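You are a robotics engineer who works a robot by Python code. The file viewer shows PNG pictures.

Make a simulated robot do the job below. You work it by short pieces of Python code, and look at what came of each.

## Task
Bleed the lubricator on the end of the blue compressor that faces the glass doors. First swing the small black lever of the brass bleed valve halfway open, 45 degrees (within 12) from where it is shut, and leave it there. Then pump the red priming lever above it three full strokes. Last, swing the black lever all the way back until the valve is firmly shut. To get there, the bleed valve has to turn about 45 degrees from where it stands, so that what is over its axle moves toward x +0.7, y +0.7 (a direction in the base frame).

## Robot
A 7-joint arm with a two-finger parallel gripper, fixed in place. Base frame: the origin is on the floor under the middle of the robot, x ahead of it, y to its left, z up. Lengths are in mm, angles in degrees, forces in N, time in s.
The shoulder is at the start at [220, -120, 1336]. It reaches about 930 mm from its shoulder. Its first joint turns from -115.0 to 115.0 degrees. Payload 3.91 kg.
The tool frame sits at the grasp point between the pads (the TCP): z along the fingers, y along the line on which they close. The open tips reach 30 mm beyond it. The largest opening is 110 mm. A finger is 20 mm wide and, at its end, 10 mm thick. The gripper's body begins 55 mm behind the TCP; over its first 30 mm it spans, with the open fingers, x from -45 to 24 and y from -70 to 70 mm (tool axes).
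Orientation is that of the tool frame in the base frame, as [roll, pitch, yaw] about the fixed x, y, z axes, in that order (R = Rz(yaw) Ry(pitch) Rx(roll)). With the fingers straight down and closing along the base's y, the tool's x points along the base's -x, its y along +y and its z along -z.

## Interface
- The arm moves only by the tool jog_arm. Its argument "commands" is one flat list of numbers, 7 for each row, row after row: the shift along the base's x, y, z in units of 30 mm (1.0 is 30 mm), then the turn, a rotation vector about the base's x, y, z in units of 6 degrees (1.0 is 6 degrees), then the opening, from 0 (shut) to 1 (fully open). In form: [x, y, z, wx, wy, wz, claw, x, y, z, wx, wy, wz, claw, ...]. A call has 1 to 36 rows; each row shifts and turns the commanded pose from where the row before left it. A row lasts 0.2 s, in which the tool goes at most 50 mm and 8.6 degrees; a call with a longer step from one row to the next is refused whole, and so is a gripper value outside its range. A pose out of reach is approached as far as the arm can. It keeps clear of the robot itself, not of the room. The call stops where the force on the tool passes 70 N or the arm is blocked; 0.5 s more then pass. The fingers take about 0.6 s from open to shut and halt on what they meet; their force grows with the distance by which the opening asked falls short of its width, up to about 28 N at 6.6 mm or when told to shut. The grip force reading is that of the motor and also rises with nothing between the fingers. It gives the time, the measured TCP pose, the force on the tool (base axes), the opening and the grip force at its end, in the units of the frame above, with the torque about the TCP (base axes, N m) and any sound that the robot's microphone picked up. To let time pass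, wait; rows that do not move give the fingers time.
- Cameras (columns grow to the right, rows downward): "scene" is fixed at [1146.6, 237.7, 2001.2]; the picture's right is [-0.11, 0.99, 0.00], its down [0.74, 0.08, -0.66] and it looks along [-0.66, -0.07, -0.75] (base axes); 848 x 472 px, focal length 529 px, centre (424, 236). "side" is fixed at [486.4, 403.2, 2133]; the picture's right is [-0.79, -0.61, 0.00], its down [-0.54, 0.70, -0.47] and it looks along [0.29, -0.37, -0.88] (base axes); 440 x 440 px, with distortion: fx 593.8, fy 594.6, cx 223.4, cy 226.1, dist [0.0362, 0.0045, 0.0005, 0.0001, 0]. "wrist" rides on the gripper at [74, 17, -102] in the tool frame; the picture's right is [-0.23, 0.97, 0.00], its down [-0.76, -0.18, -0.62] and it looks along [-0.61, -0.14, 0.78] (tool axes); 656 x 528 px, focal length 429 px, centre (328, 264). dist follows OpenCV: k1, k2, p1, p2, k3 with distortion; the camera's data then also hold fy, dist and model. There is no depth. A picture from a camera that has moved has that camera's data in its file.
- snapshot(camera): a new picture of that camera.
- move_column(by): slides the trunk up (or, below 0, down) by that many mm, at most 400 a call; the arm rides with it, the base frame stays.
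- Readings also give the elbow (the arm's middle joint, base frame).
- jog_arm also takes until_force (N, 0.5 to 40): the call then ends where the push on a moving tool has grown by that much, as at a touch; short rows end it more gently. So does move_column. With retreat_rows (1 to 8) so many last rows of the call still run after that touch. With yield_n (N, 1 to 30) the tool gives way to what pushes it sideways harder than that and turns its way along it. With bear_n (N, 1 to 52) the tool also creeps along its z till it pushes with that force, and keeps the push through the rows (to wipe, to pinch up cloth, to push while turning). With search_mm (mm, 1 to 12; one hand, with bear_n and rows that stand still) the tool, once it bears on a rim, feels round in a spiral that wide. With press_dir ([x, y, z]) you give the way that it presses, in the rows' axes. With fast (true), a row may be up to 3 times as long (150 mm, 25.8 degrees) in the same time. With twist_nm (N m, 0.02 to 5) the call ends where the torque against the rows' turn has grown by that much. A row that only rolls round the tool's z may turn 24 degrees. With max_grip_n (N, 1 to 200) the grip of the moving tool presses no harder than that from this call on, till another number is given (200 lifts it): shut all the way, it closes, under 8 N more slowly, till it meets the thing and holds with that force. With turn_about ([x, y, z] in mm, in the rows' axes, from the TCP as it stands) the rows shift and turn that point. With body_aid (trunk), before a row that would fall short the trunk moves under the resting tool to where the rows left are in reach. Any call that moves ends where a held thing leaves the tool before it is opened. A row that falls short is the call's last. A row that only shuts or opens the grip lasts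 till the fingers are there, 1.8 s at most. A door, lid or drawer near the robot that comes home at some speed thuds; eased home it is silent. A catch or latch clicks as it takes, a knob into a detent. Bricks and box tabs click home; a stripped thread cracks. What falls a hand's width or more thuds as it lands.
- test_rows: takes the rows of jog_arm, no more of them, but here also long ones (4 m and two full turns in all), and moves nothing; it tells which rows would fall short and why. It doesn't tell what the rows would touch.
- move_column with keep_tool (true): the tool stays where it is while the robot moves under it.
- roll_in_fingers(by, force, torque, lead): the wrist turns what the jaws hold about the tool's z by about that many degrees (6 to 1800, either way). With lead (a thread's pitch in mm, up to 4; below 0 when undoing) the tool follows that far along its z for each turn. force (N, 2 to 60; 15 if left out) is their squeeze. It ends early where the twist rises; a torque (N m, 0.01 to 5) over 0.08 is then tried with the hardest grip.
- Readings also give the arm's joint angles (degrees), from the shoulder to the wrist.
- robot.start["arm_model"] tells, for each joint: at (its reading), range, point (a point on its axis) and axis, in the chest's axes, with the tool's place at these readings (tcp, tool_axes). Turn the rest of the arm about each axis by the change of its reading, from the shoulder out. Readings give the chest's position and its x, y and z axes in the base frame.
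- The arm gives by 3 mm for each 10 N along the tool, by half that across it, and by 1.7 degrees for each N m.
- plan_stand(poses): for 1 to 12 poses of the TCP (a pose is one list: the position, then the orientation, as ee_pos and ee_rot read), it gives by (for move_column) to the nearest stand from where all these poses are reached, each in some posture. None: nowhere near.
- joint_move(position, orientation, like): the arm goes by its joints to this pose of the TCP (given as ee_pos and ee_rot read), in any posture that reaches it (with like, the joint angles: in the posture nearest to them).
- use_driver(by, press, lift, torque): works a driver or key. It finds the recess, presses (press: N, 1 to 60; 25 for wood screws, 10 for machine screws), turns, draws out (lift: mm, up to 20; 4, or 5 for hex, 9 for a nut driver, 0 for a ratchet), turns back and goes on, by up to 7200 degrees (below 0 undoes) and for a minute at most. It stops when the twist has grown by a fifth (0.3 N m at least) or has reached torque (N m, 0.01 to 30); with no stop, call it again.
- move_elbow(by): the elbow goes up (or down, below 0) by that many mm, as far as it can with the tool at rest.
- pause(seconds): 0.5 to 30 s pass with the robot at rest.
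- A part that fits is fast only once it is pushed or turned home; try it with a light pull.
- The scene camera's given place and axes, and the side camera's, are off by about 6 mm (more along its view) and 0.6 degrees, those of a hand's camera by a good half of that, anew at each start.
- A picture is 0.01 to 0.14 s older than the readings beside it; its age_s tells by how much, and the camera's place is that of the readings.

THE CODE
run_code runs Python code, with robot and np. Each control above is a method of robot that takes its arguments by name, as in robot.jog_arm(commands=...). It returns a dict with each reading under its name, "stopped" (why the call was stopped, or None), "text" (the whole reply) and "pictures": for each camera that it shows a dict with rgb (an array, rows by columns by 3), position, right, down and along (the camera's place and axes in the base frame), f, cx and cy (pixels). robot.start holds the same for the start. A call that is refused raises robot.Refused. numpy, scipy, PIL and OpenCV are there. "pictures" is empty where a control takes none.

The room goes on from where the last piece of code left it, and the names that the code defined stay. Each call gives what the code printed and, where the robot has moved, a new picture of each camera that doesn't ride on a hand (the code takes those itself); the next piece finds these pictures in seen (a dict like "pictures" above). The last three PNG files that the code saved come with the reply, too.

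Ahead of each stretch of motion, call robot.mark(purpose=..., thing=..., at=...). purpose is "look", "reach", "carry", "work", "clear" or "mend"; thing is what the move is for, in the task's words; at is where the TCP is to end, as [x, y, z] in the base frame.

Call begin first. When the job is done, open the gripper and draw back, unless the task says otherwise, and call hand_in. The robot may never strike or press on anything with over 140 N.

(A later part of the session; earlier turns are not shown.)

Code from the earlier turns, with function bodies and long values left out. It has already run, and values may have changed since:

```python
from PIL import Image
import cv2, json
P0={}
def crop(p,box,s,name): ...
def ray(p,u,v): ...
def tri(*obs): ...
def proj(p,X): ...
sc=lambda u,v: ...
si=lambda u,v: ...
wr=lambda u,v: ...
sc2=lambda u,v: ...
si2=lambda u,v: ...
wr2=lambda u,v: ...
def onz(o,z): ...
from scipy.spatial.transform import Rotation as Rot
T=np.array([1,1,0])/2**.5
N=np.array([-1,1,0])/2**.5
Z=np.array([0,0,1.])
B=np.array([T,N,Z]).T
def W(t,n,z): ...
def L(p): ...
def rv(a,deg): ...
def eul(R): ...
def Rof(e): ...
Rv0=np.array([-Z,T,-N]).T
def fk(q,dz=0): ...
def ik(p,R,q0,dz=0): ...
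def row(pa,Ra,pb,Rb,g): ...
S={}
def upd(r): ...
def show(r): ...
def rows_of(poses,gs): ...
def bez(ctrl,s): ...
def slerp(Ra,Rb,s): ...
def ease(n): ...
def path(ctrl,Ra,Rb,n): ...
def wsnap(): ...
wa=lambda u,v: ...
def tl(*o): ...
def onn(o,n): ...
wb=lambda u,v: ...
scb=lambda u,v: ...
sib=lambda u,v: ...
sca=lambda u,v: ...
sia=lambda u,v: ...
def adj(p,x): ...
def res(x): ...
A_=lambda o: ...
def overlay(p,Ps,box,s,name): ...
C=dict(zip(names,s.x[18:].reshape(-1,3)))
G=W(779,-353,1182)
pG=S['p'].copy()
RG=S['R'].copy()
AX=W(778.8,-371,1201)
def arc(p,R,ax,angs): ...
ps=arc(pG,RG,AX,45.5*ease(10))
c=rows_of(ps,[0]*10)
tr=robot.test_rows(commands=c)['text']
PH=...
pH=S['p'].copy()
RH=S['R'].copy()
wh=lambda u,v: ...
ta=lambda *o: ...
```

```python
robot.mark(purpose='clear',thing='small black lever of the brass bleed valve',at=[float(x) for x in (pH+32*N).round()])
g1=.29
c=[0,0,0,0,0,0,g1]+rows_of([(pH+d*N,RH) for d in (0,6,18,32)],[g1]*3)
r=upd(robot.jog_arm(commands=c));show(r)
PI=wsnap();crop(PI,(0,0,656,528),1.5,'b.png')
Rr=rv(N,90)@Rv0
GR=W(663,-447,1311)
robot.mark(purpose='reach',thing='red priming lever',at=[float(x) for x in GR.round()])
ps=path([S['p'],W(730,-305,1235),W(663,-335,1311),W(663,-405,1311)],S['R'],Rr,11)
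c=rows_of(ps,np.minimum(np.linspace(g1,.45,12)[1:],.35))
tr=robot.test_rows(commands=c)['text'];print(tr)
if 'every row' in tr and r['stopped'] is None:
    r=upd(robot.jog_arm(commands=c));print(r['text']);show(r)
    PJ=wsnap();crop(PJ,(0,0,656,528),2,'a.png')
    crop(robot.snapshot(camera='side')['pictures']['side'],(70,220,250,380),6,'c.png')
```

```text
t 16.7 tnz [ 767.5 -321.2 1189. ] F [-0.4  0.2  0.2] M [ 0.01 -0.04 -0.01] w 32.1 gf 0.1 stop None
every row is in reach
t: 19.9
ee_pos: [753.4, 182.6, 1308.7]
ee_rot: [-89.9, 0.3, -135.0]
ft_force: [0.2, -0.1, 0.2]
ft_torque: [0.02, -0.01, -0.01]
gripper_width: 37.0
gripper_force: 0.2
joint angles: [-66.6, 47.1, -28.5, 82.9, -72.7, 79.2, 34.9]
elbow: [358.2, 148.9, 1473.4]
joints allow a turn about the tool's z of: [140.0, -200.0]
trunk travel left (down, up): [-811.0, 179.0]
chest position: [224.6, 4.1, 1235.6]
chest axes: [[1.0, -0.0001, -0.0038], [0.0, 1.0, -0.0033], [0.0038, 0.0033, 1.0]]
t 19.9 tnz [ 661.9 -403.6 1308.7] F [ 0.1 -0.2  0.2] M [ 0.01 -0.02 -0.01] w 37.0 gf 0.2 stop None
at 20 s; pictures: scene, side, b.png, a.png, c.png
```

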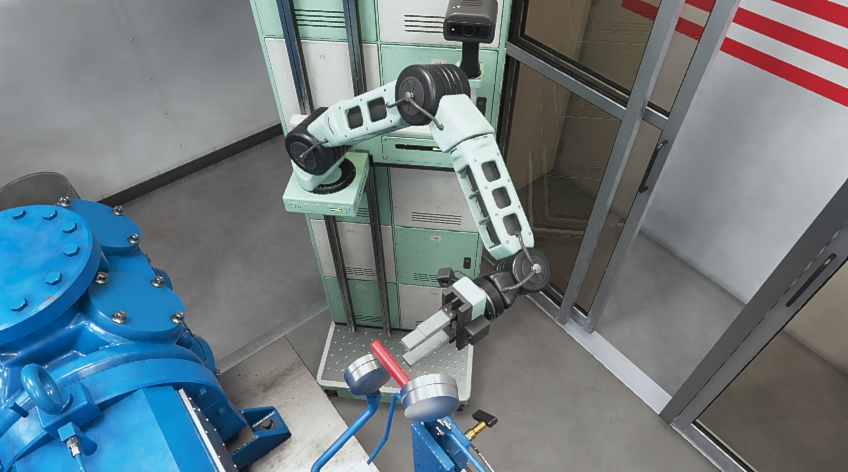

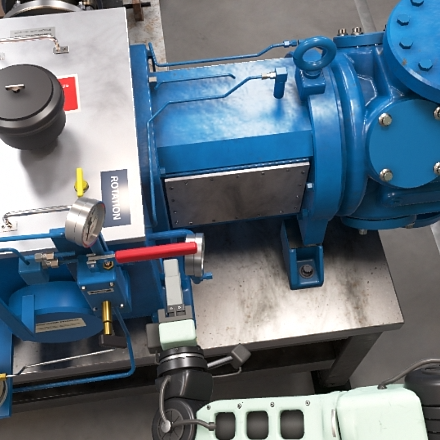

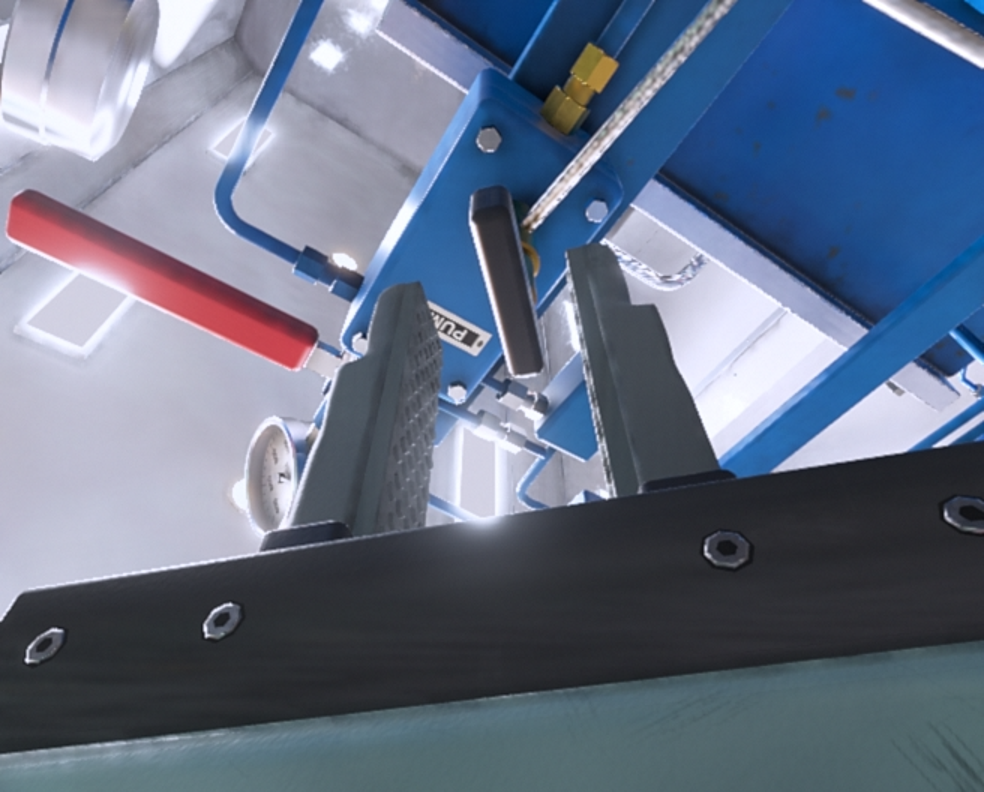

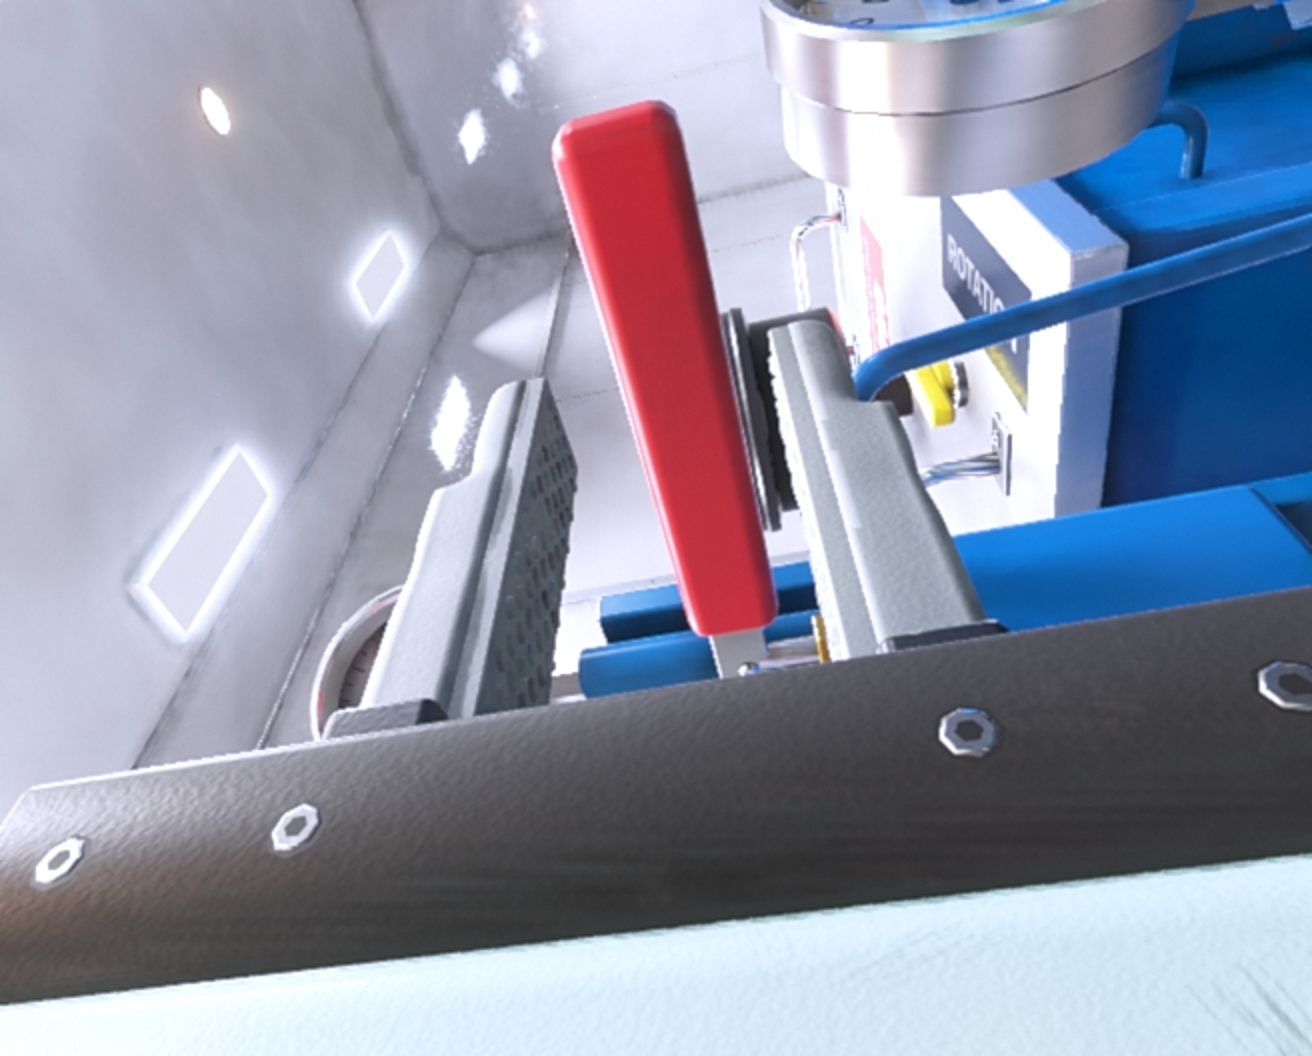

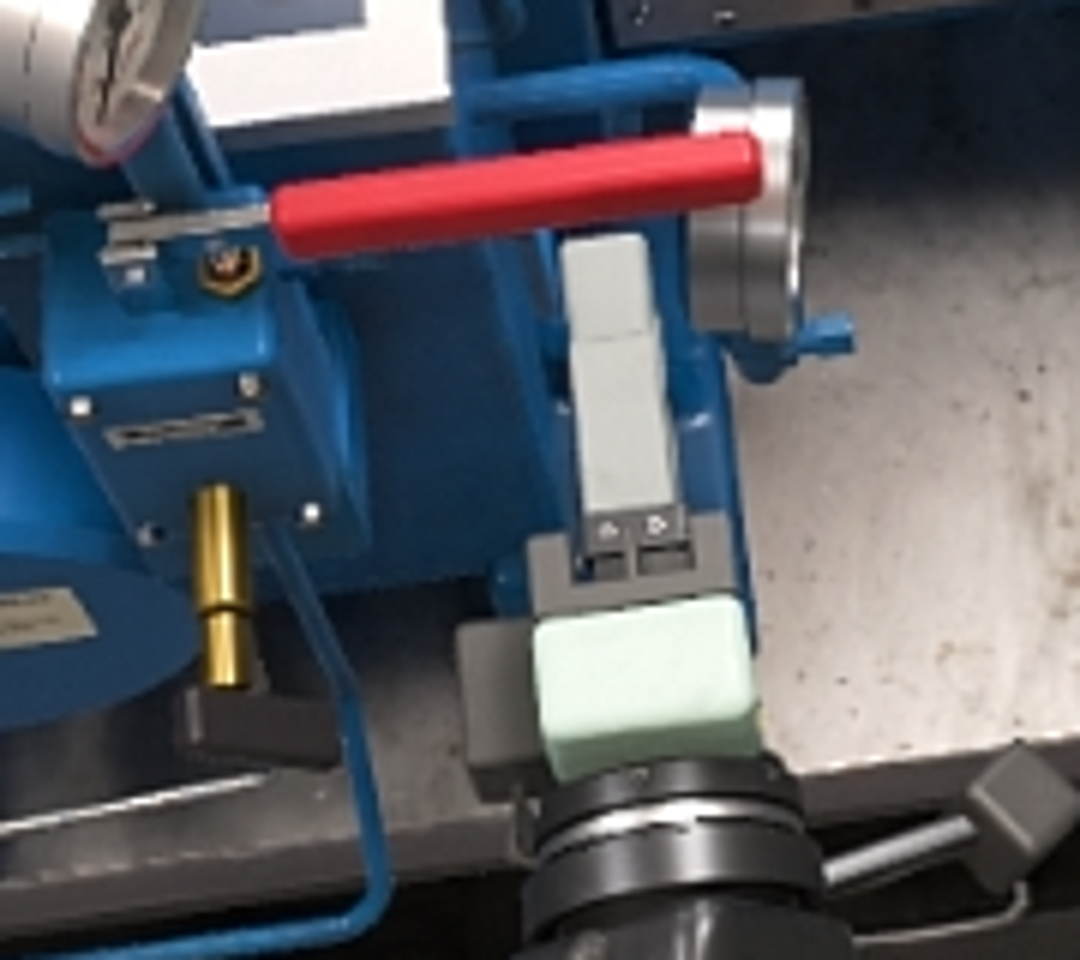

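```python
wi=lambda u,v:(PI,u/1.5-.5,v/1.5-.5)
wj=lambda u,v:(PJ,u/2-.5,v/2-.5)
a=onn(A_(wi(490,208)),-363);b=onn(A_(wi(525,375)),-363);print(a,b,'valve angle',np.degrees(np.arctan2(b[0]-a[0],b[2]-a[2])))
a=onn(A_(wb(647,230)),-363);b=onn(A_(wb(696,456)),-363);print(a,b,'valve angle before',np.degrees(np.arctan2(b[0]-a[0],b[2]-a[2])))
for uv in [(555,160),(682,135),(692,625),(777,610)]: print(onn(A_(wj(*uv)),-456))
print('plpin',ta(wa(714,341),wb(684,531),wj(747,671),wh(436,555)))
```

```text
[ 757.1 -363.  1174.9] [ 791.  -363.  1209.7] valve angle 44.24944320363575
[ 779.5 -363.  1165.2] [ 778.9 -363.  1214.2] valve angle before -0.7015459123452545
[ 625.  -456.  1320.8]
[ 625.9 -456.  1299. ]
[ 739.  -456.  1320.1]
[ 738.5 -456.  1298.7]
plpin (array([ 760.4, -457.6, 1309.4]), [1.5, 1.1, 0.2, 1.6])
at 20 s; pictures: none, as the robot has not moved
```

```python
GR=W(663,-447,1310)
ps=path([S['p'],GR],S['R'],Rr,5)
c=rows_of(ps,[.335,.3,.3,.3,.3])+[0,0,0,0,0,0,0]
r=upd(robot.jog_arm(commands=c));print(r['text']);show(r)
PK=wsnap();crop(PK,(0,0,656,528),1.5,'a.png');print(B.T@S['R'])
pR=S['p'].copy();RR=S['R'].copy();PV=W(779.5,-461,1309.7)
print(robot.test_rows(commands=rows_of(arc(pR,RR,PV,np.arange(0,61,5)),[0]*12))['text'])
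```

```text
t: 22.4
ee_pos: [784.6, 152.0, 1310.5]
ee_rot: [-90.1, -0.1, -135.0]
ft_force: [-3.5, -1.8, 0.4]
ft_torque: [0.01, 0.01, 0.07]
gripper_width: 22.4
gripper_force: 28.2
joint angles: [-63.0, 47.3, -29.6, 82.9, -74.3, 75.1, 34.8]
elbow: [373.6, 139.6, 1472.4]
joints allow a turn about the tool's z of: [140.0, -200.0]
trunk travel left (down, up): [-811.0, 179.0]
chest position: [224.6, 4.0, 1235.6]
chest axes: [[1.0, 0.0, -0.0038], [0.0, 1.0, -0.0032], [0.0038, 0.0032, 1.0]]
t 22.4 tnz [ 662.3 -447.3 1310.5] F [-3.7  1.2  0.4] M [ 0.01 -0.    0.07] w 22.4 gf 28.2 stop None
[[-9.99998477e-01 -1.74532571e-03 -3.04617110e-06]
 [-2.12543440e-16  1.74532837e-03 -9.99998477e-01]
 [ 1.74532837e-03 -9.99996954e-01 -1.74532571e-03]]
every row is in reach
at 22 s; pictures: scene, side, a.png
```

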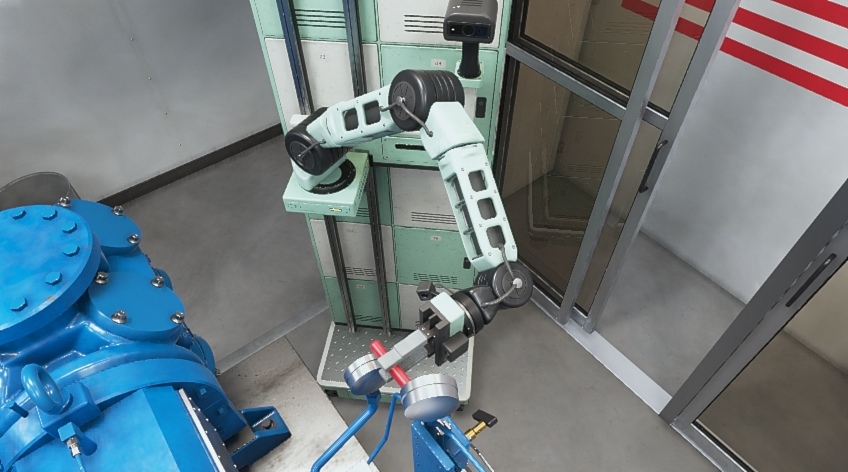

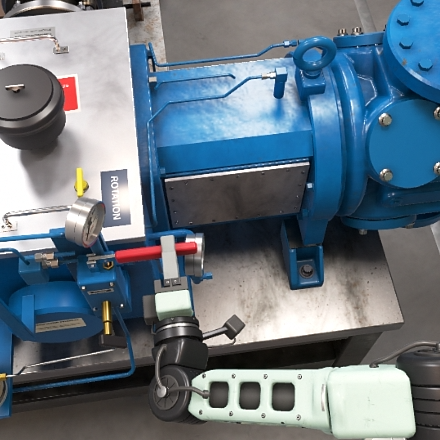

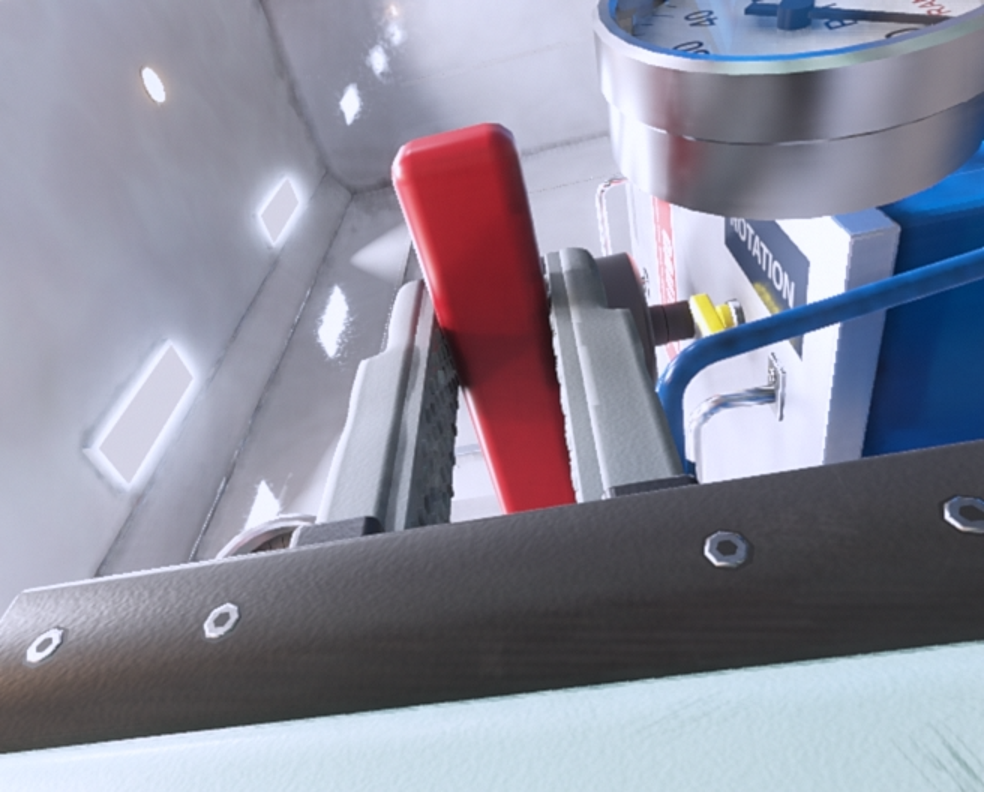

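```python
def ang(p):
    d=L(p-PV);d0=L(pR-PV);return np.degrees(np.arctan2(d[2],-d[0])-np.arctan2(d0[2],-d0[0])),np.hypot(d[0],d[2])
def showr(r):
    a,rad=ang(np.array(r['ee_pos']));F=np.array(r['ft_force']);tan=rv(N,a)@Z;ra=rv(N,a)@-T
    print('t',r['t'],'ang %.1f r %.1f roll %.1f Ftan %.1f Frad %.1f Fn %.1f Mn %.2f'%(a,rad,np.degrees(Rot.from_matrix(Rof(r['ee_rot'])@RR.T).as_rotvec())@N,F@tan,F@ra,F@N,np.array(r['ft_torque'])@N),'w',r['gripper_width'],r['stopped'],[l for l in r['text'].split('\n') if 'sound' in l or 'heard' in l])
ps=arc(pR,RR,PV,np.arange(0,45.1,1.25))
robot.mark(purpose='work',thing='red priming lever',at=[float(x) for x in ps[-1][0].round()])
r=upd(robot.jog_arm(commands=rows_of(ps,[0]*36),until_force=14));print(r['text']);showr(r)
PL=wsnap();crop(PL,(0,0,656,528),1.5,'a.png')
crop(robot.snapshot(camera='side')['pictures']['side'],(50,190,250,380),5,'c.png')
```

```text
t: 28.6
ee_pos: [797.8, 165.4, 1371.2]
ee_rot: [-89.9, -32.3, -135.3]
ft_force: [-2.2, -2.8, -4.1]
ft_torque: [0.4, -0.25, 0.04]
gripper_width: 22.8
gripper_force: 28.4
joint angles: [-60.7, 45.1, -27.7, 74.4, -74.6, 77.8, -6.9]
elbow: [378.0, 127.4, 1483.0]
joints allow a turn about the tool's z of: [250.0, -160.0]
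trunk travel left (down, up): [-811.0, 179.0]
chest position: [224.7, 3.9, 1235.7]
chest axes: [[1.0, 0.0, -0.0039], [0.0, 1.0, -0.0031], [0.0039, 0.0031, 1.0]]
heard: thud
stopped in row 28: the force on the tool changed by as much as was asked; the commanded pose now lies on the row's line, as far along as the tool got
t 28.6 ang 31.6 r 116.0 roll 32.2 Ftan -5.3 Frad 0.9 Fn -0.4 Mn -0.46 w 22.8 stopped in row 28: the force on the tool changed by as much as was asked; the commanded pose now lies on the row's line, as far along as the tool got ['heard: thud']
at 29 s; pictures: scene, side, a.png, c.png
```

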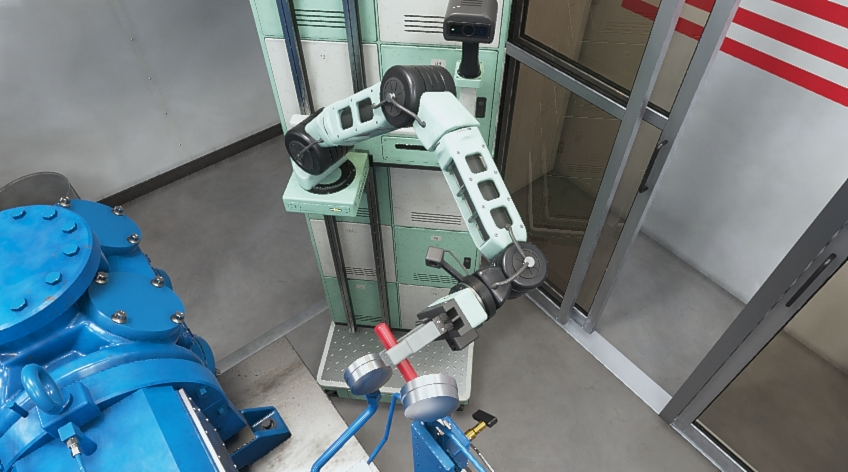

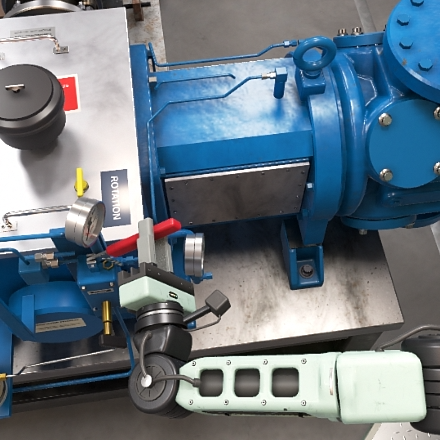

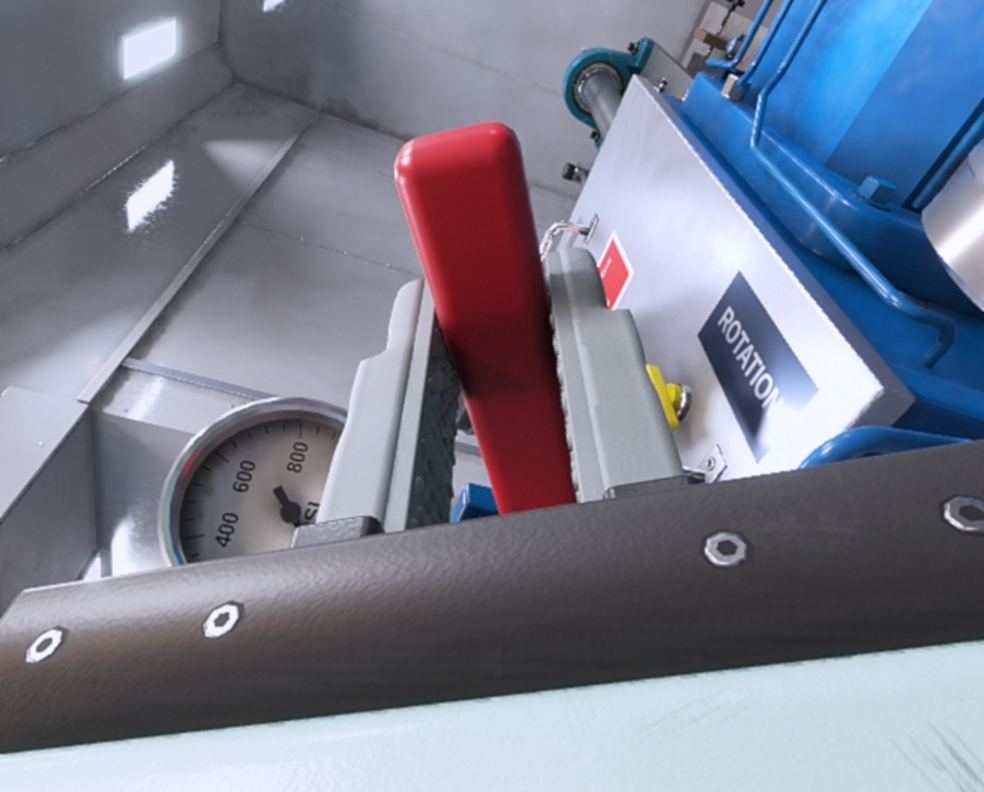

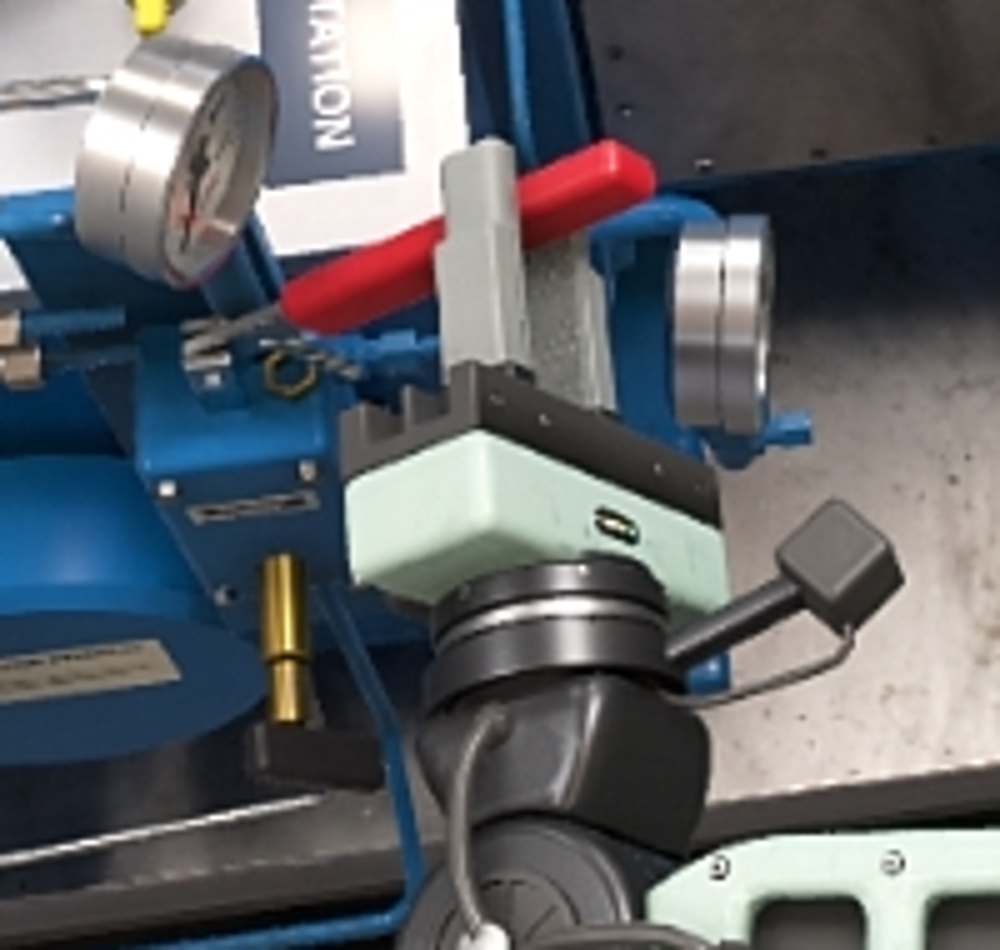

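```python
def stroke(angs,f=14):
    ps=[(S['p'],S['R'])]+arc(pR+0.4*T,RR,PV,angs)
    robot.mark(purpose='work',thing='red priming lever',at=[float(x) for x in arc(pR,RR,PV,[np.clip(angs[-1],0,31)])[0][0].round()])
    r=upd(robot.jog_arm(commands=rows_of(ps,[0]*len(angs)),until_force=f));showr(r);return r
down=list(np.linspace(29.5,3,12))+[1.8,1,.25,-.5,-1.25,-2,-2.75,-3.5]
r=stroke(down);print(r['text'])
PM=wsnap();crop(PM,(0,0,656,528),1.5,'a.png')
```

```text
t 33.6 ang 0.1 r 116.8 roll -0.4 Ftan -0.1 Frad -3.1 Fn 0.8 Mn 0.09 w 22.6 stopped in row 20: the force on the tool changed by as much as was asked; the commanded pose now lies on the row's line, as far along as the tool got []
t: 33.6
ee_pos: [783.9, 153.3, 1310.7]
ee_rot: [-89.9, 0.3, -134.7]
ft_force: [1.6, 2.8, -0.1]
ft_torque: [-0.18, -0.05, -0.03]
gripper_width: 22.6
gripper_force: 27.9
joint angles: [-63.5, 47.3, -30.3, 83.2, -74.2, 74.5, 35.2]
elbow: [371.5, 144.5, 1471.6]
joints allow a turn about the tool's z of: [140.0, -210.0]
trunk travel left (down, up): [-811.0, 179.0]
chest position: [224.8, 4.3, 1235.4]
chest axes: [[1.0, 0.0, -0.0039], [0.0, 1.0, -0.0034], [0.0039, 0.0034, 1.0]]
stopped in row 20: the force on the tool changed by as much as was asked; the commanded pose now lies on the row's line, as far along as the tool got
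at 34 s; pictures: scene, side, a.png
```

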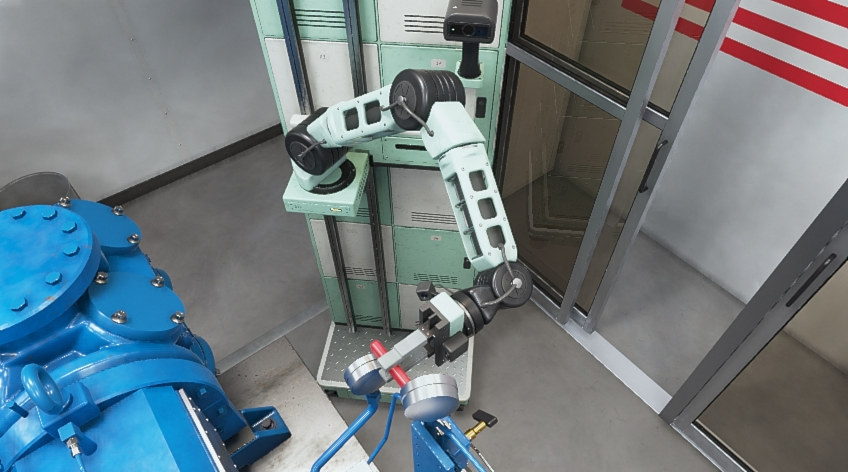

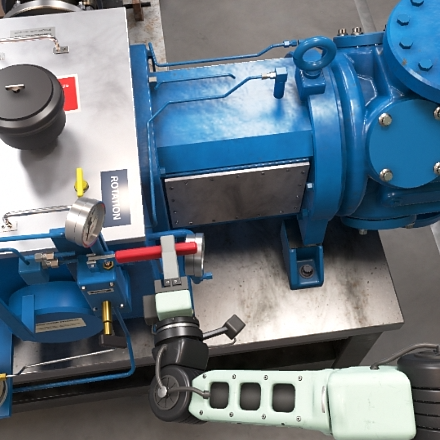

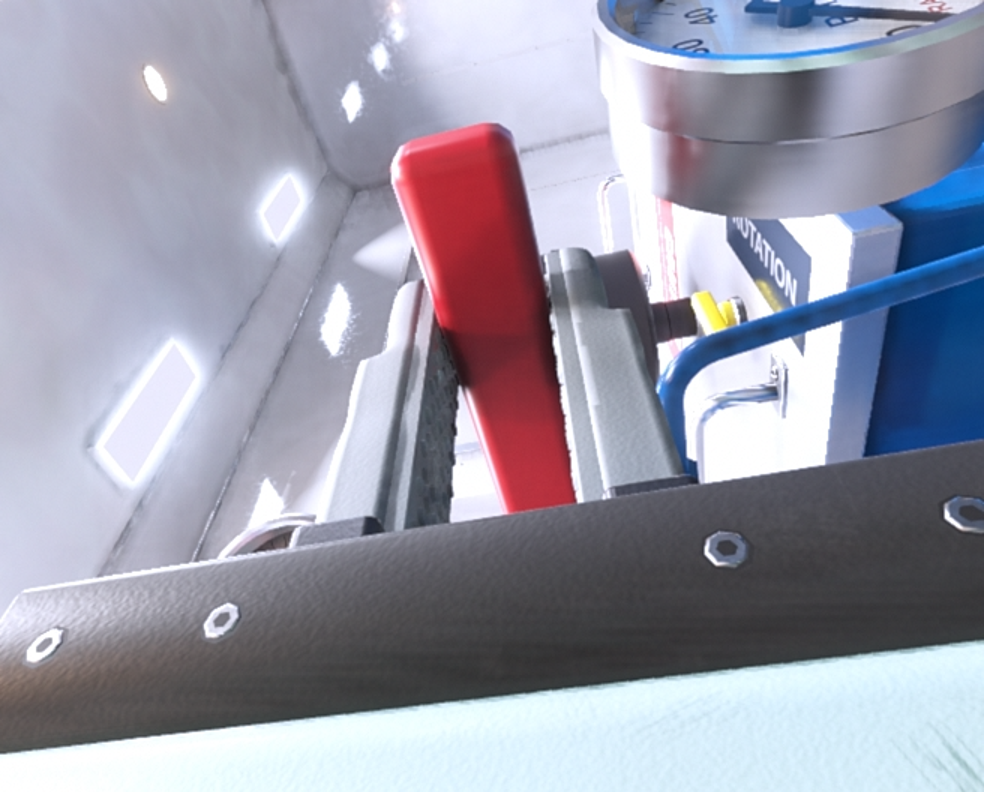

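```python
up=list(np.linspace(2.3,28.5,12))+[29.7,30.5,31.2,31.9,32.6,33.3,34,34.7,35.4]
down=list(np.linspace(29.5,3,12))+[1.8,1,.25,-.5,-1.25,-2,-2.75]
r=stroke(up)
if ang(S['p'])[0]>30.5 and r['stopped']:
    r=stroke(down)
```

```text
t 38.3 ang 31.8 r 116.7 roll 32.3 Ftan -5.5 Frad -2.3 Fn 2.4 Mn -0.54 w 22.6 stopped in row 21: the force on the tool changed by as much as was asked; the commanded pose now lies on the row's line, as far along as the tool got ['heard: thud']
t 42.5 ang 0.1 r 115.9 roll -0.2 Ftan 9.5 Frad -2.2 Fn 4.2 Mn 0.50 w 22.5 None []
at 42 s; pictures: scene, side
```

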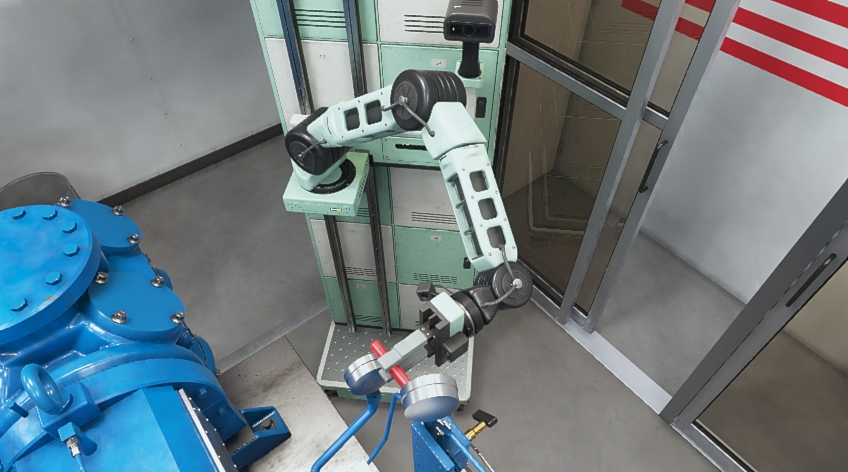

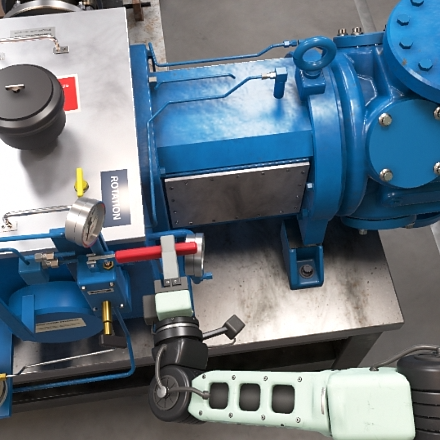

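```python
S['p'],S['R']=arc(S['p'],S['R'],PV,[-1.8])[0]
r=stroke([0.]+up,22)
if ang(S['p'])[0]>30.5:
    if not r['stopped']: S['p'],S['R']=arc(S['p'],S['R'],PV,[2.5])[0]
    r=stroke(down,14 if r['stopped'] else 28)
```

```text
t 47.2 ang 32.1 r 116.2 roll 35.0 Ftan -20.1 Frad 2.6 Fn 6.2 Mn -0.77 w 23.6 None ['heard: thud']
t 51.5 ang 0.2 r 116.4 roll -2.4 Ftan 10.7 Frad -4.4 Fn 2.3 Mn 0.93 w 23.3 None []
at 52 s; pictures: scene, side
```

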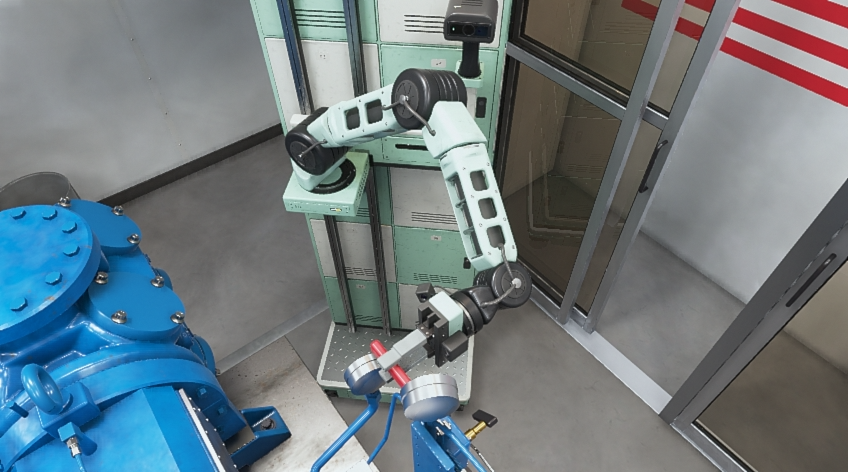

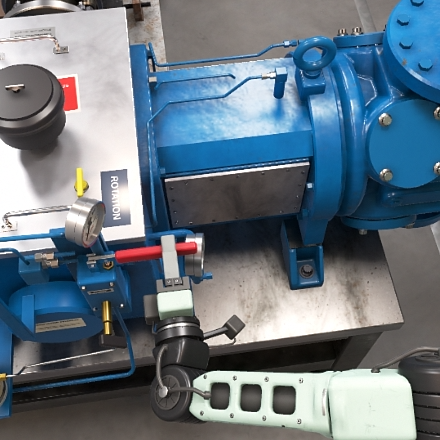

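```python
robot.mark(purpose='clear',thing='red priming lever',at=[float(x) for x in W(663,-410,1310).round()])
c=list(3*Z/30)+list(3.5*N/6)+[.35]+rows_of([(pR+d*N,RR) for d in (0,6,20,37)],[.35]*3)
r=upd(robot.jog_arm(commands=[float(x) for x in c]));show(r);showr(r)
robot.mark(purpose='reach',thing='small black lever of the brass bleed valve',at=[float(x) for x in pH.round()])
ps=path([S['p'],W(663,-335,1311),W(725,-290,1215),pH+38*N],S['R'],RH,12)
c=rows_of(ps,[.35]*4+[.29]*8)
tr=robot.test_rows(commands=c)['text'];print(tr)
if 'every row' in tr and r['stopped'] is None:
    r=upd(robot.jog_arm(commands=c));print(r['text']);show(r)
    PN=wsnap();crop(PN,(0,0,656,528),1.5,'a.png')
    print(L(np.degrees(Rot.from_matrix(S['R']@RH.T).as_rotvec())))
```

```text
t 53.6 tnz [ 662.6 -411.4 1309.5] F [ 0.3  0.4 -0.2] M [ 0.    0.   -0.03] w 38.2 gf 0.0 stop None
t 53.6 ang -0.5 r 116.9 roll -0.6 Ftan -0.2 Frad -0.3 Fn 0.4 Mn 0.00 w 38.2 None []
every row is in reach
t: 56.6
ee_pos: [765.2, 321.9, 1185.7]
ee_rot: [-89.8, 44.1, -134.3]
ft_force: [0.0, 0.1, 0.0]
ft_torque: [-0.02, 0.0, -0.02]
gripper_width: 32.4
gripper_force: 0.1
joint angles: [-64.9, 77.6, -29.4, 39.5, -59.1, 89.9, 66.5]
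elbow: [395.5, 217.8, 1284.4]
joints allow a turn about the tool's z of: [110.0, -240.0]
trunk travel left (down, up): [-811.0, 179.0]
chest position: [224.7, 4.4, 1235.6]
chest axes: [[1.0, 0.0, -0.0039], [0.0, 1.0, -0.0035], [0.0039, 0.0035, 1.0]]
t 56.6 tnz [ 768.7 -313.5 1185.7] F [0.1 0.1 0. ] M [-0.01  0.01 -0.02] w 32.4 gf 0.1 stop None
[-0.1  0.3  0.6]
at 57 s; pictures: scene, side, a.png
```

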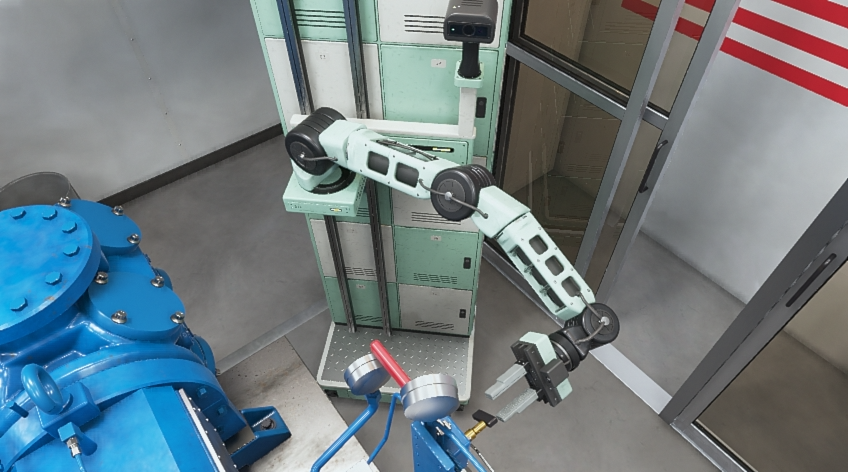

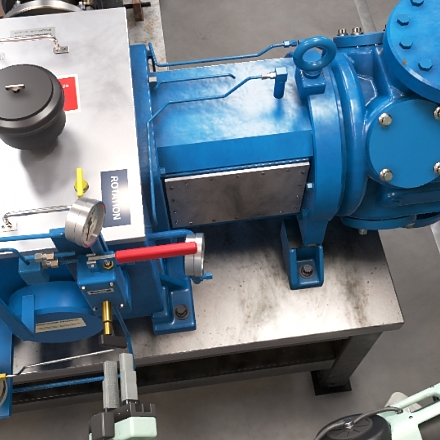

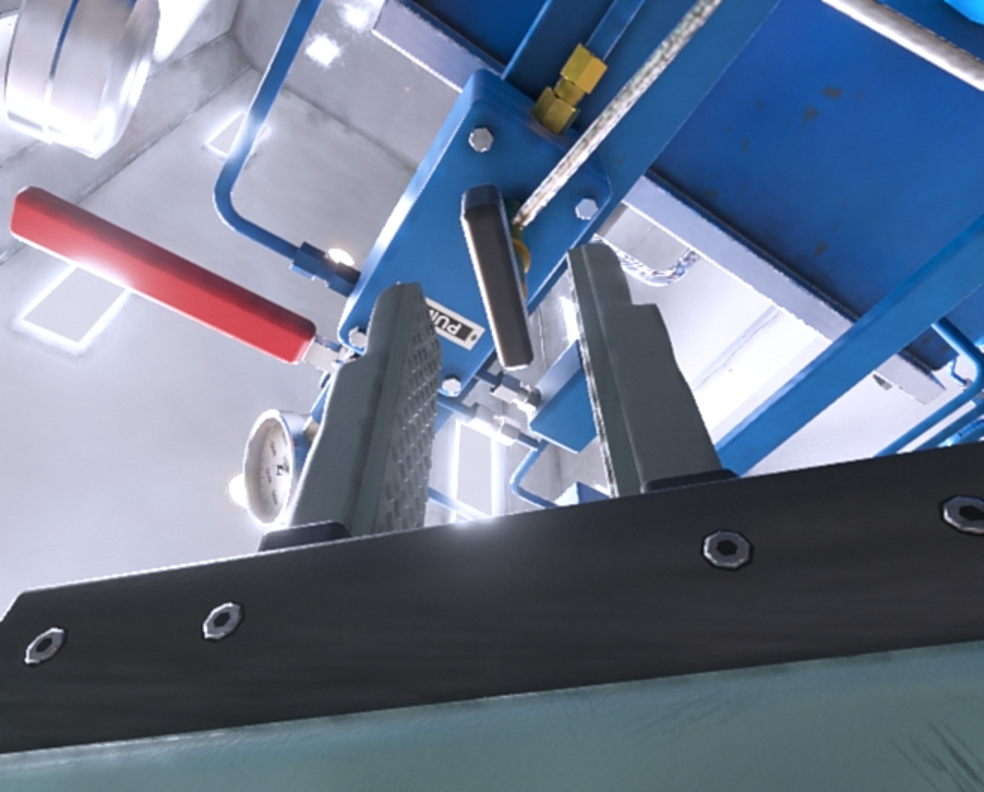

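```python
AX=W(779.3,-371,1199.3)
tgt=pH+W(-1,-.5,-1)
ps=path([S['p'],tgt],S['R'],RH,5)
c=rows_of(ps,[.29,.26,.23,.2,.2])+[0,0,0,0,0,0,0]
r=upd(robot.jog_arm(commands=c));show(r)
if r['stopped'] is None and 8<r['gripper_width']<12 and np.linalg.norm(r['ft_force'])<15:
    angs=-np.array([0,3,9,16,23,30,36,40,42.5,44,45.5,47,48.5,50,51.5])
    ps=arc(S['p'],S['R'],AX,angs)
    robot.mark(purpose='work',thing='small black lever of the brass bleed valve',at=[float(x) for x in pG.round()])
    c=rows_of(ps,[0]*len(angs))
    tr=robot.test_rows(commands=c)['text'];print(tr)
    if 'every row' in tr:
        r=upd(robot.jog_arm(commands=c,twist_nm=0.7));print(r['text']);show(r)
        print(L(np.degrees(Rot.from_matrix(S['R']@RG.T).as_rotvec())))
        PO=wsnap();crop(PO,(164,64,492,364),3,'a.png')
        crop(robot.snapshot(camera='side')['pictures']['side'],(70,290,160,400),8,'c.png')
```

```text
t 58.7 tnz [ 768.  -352.6 1187.1] F [-1.7  0.8  0.2] M [ 0.06 -0.09  0.08] w 9.8 gf 27.7 stop None
every row is in reach
t: 61.7
ee_pos: [799.8, 303.3, 1181.8]
ee_rot: [152.7, 89.5, 107.7]
ft_force: [2.0, -0.7, -0.1]
ft_torque: [-0.19, 0.14, 0.04]
gripper_width: 9.9
gripper_force: 28.3
joint angles: [-61.5, 80.7, -34.2, 34.0, -54.6, 87.1, 109.4]
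elbow: [423.0, 202.9, 1269.5]
joints allow a turn about the tool's z of: [60.0, -280.0]
trunk travel left (down, up): [-811.0, 179.0]
chest position: [224.9, 4.3, 1235.6]
chest axes: [[1.0, 0.0, -0.004], [0.0, 1.0, -0.0034], [0.004, 0.0034, 1.0]]
stopped in row 13: the torque grew by the amount asked; the commanded pose is now the measured one
t 61.7 tnz [ 780.  -351.1 1181.8] F [ 0.9 -1.9 -0.1] M [-0.04  0.23  0.04] w 9.9 gf 28.3 stop stopped in row 13: the torque grew by the amount asked; the commanded pose is now the measured one
[ 0.4 -0.5  0.2]
at 62 s; pictures: scene, side, a.png, c.png
```

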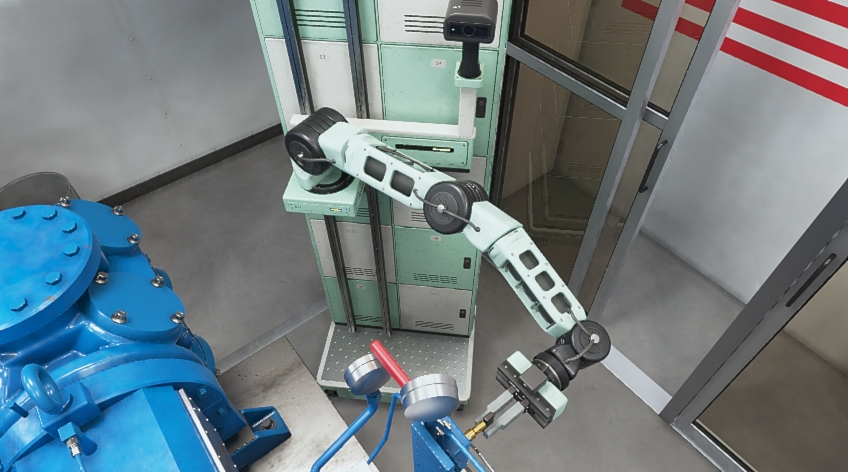

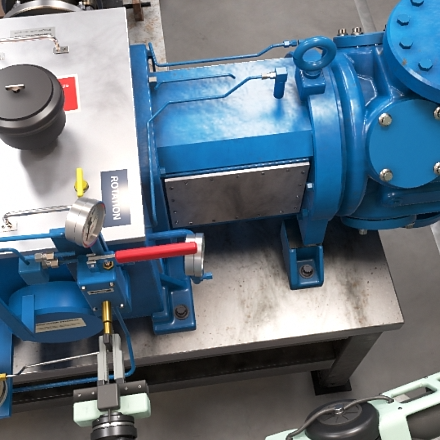

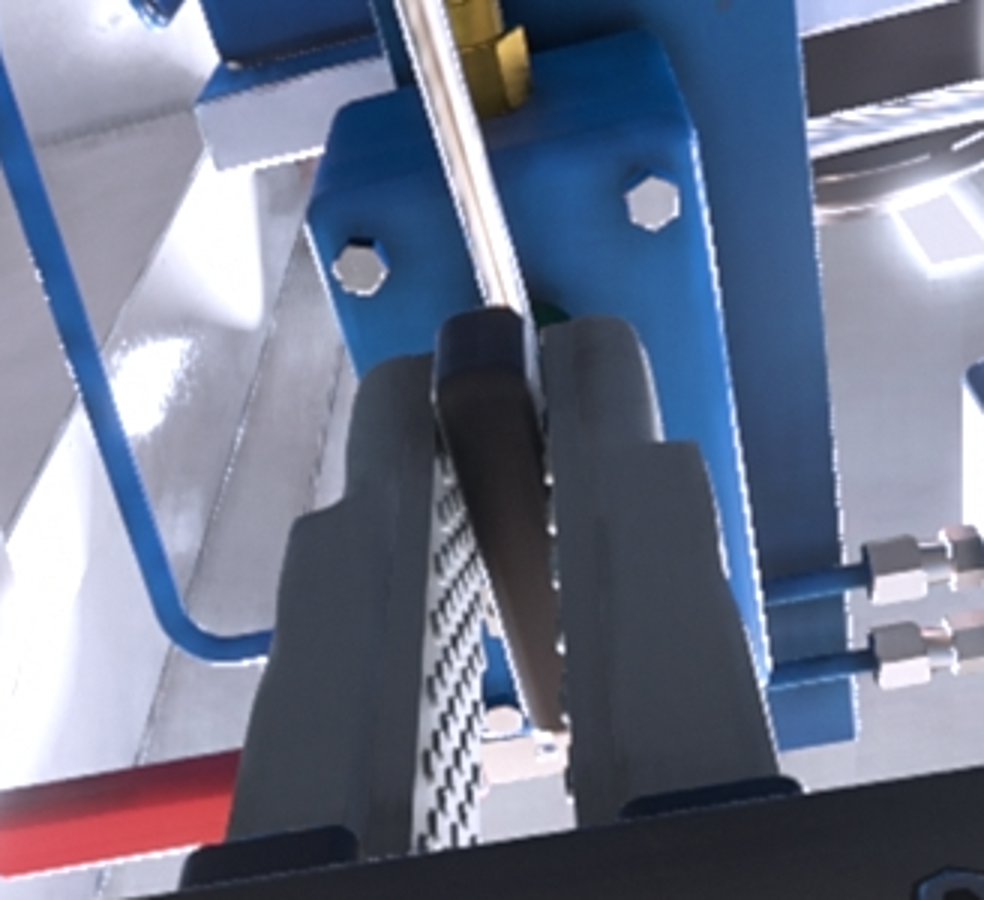

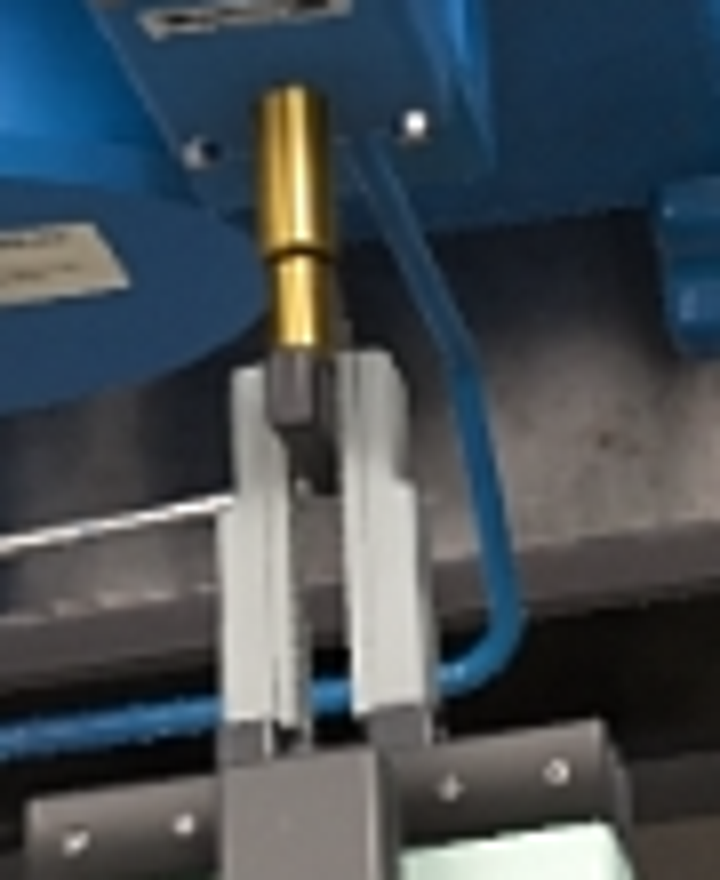

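```python
E=W(735,-235,1195)
robot.mark(purpose='clear',thing='small black lever of the brass bleed valve',at=[float(x) for x in E.round()])
p=S['p'];R=S['R']
ps=[(p,R)]+path([p,p+45*N,p+80*N,E],R,R,8)
c=rows_of(ps,[.3]*3+[.4]*6)
tr=robot.test_rows(commands=c)['text'];print(tr)
if 'every row' in tr:
    r=upd(robot.jog_arm(commands=c));print(r['text']);show(r)
    PE=wsnap()
    overlay(PE,[C['ltopfront'],C['lbotfront'],C['redtip'],C['sln'],C['slf']],np.array((0,0,656,400)),2,'a.png')
    F={k:robot.snapshot(camera=k)['pictures'][k] for k in ('scene','side')}
    Image.fromarray(cv2.resize(np.hstack([P0['side']['rgb'][220:370,70:220],F['side']['rgb'][220:370,70:220]]),None,fx=6,fy=6,interpolation=cv2.INTER_CUBIC)).save('b.png')
    Image.fromarray(cv2.resize(np.hstack([P0['scene']['rgb'][330:460,360:510],F['scene']['rgb'][330:460,360:510]]),None,fx=6,fy=6,interpolation=cv2.INTER_CUBIC)).save('c.png')
```

```text
every row is in reach
t: 64.3
ee_pos: [685.8, 350.1, 1194.8]
ee_rot: [134.7, 89.3, 89.8]
ft_force: [0.0, -0.2, -0.2]
ft_torque: [0.0, -0.01, 0.02]
gripper_width: 44.0
gripper_force: 0.0
joint angles: [-74.9, 74.1, -33.8, 47.8, -52.5, 92.6, 115.0]
elbow: [340.8, 238.1, 1307.2]
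joints allow a turn about the tool's z of: [60.0, -290.0]
trunk travel left (down, up): [-811.0, 179.0]
chest position: [224.5, 4.4, 1235.6]
chest axes: [[1.0, -0.0001, -0.0037], [0.0001, 1.0, -0.0035], [0.0037, 0.0035, 1.0]]
t 64.3 tnz [ 732.5 -237.4 1194.8] F [-0.1 -0.1 -0.2] M [-0.01 -0.01  0.02] w 44.0 gf 0.0 stop None
at 64 s; pictures: scene, side, a.png, b.png, c.png
```

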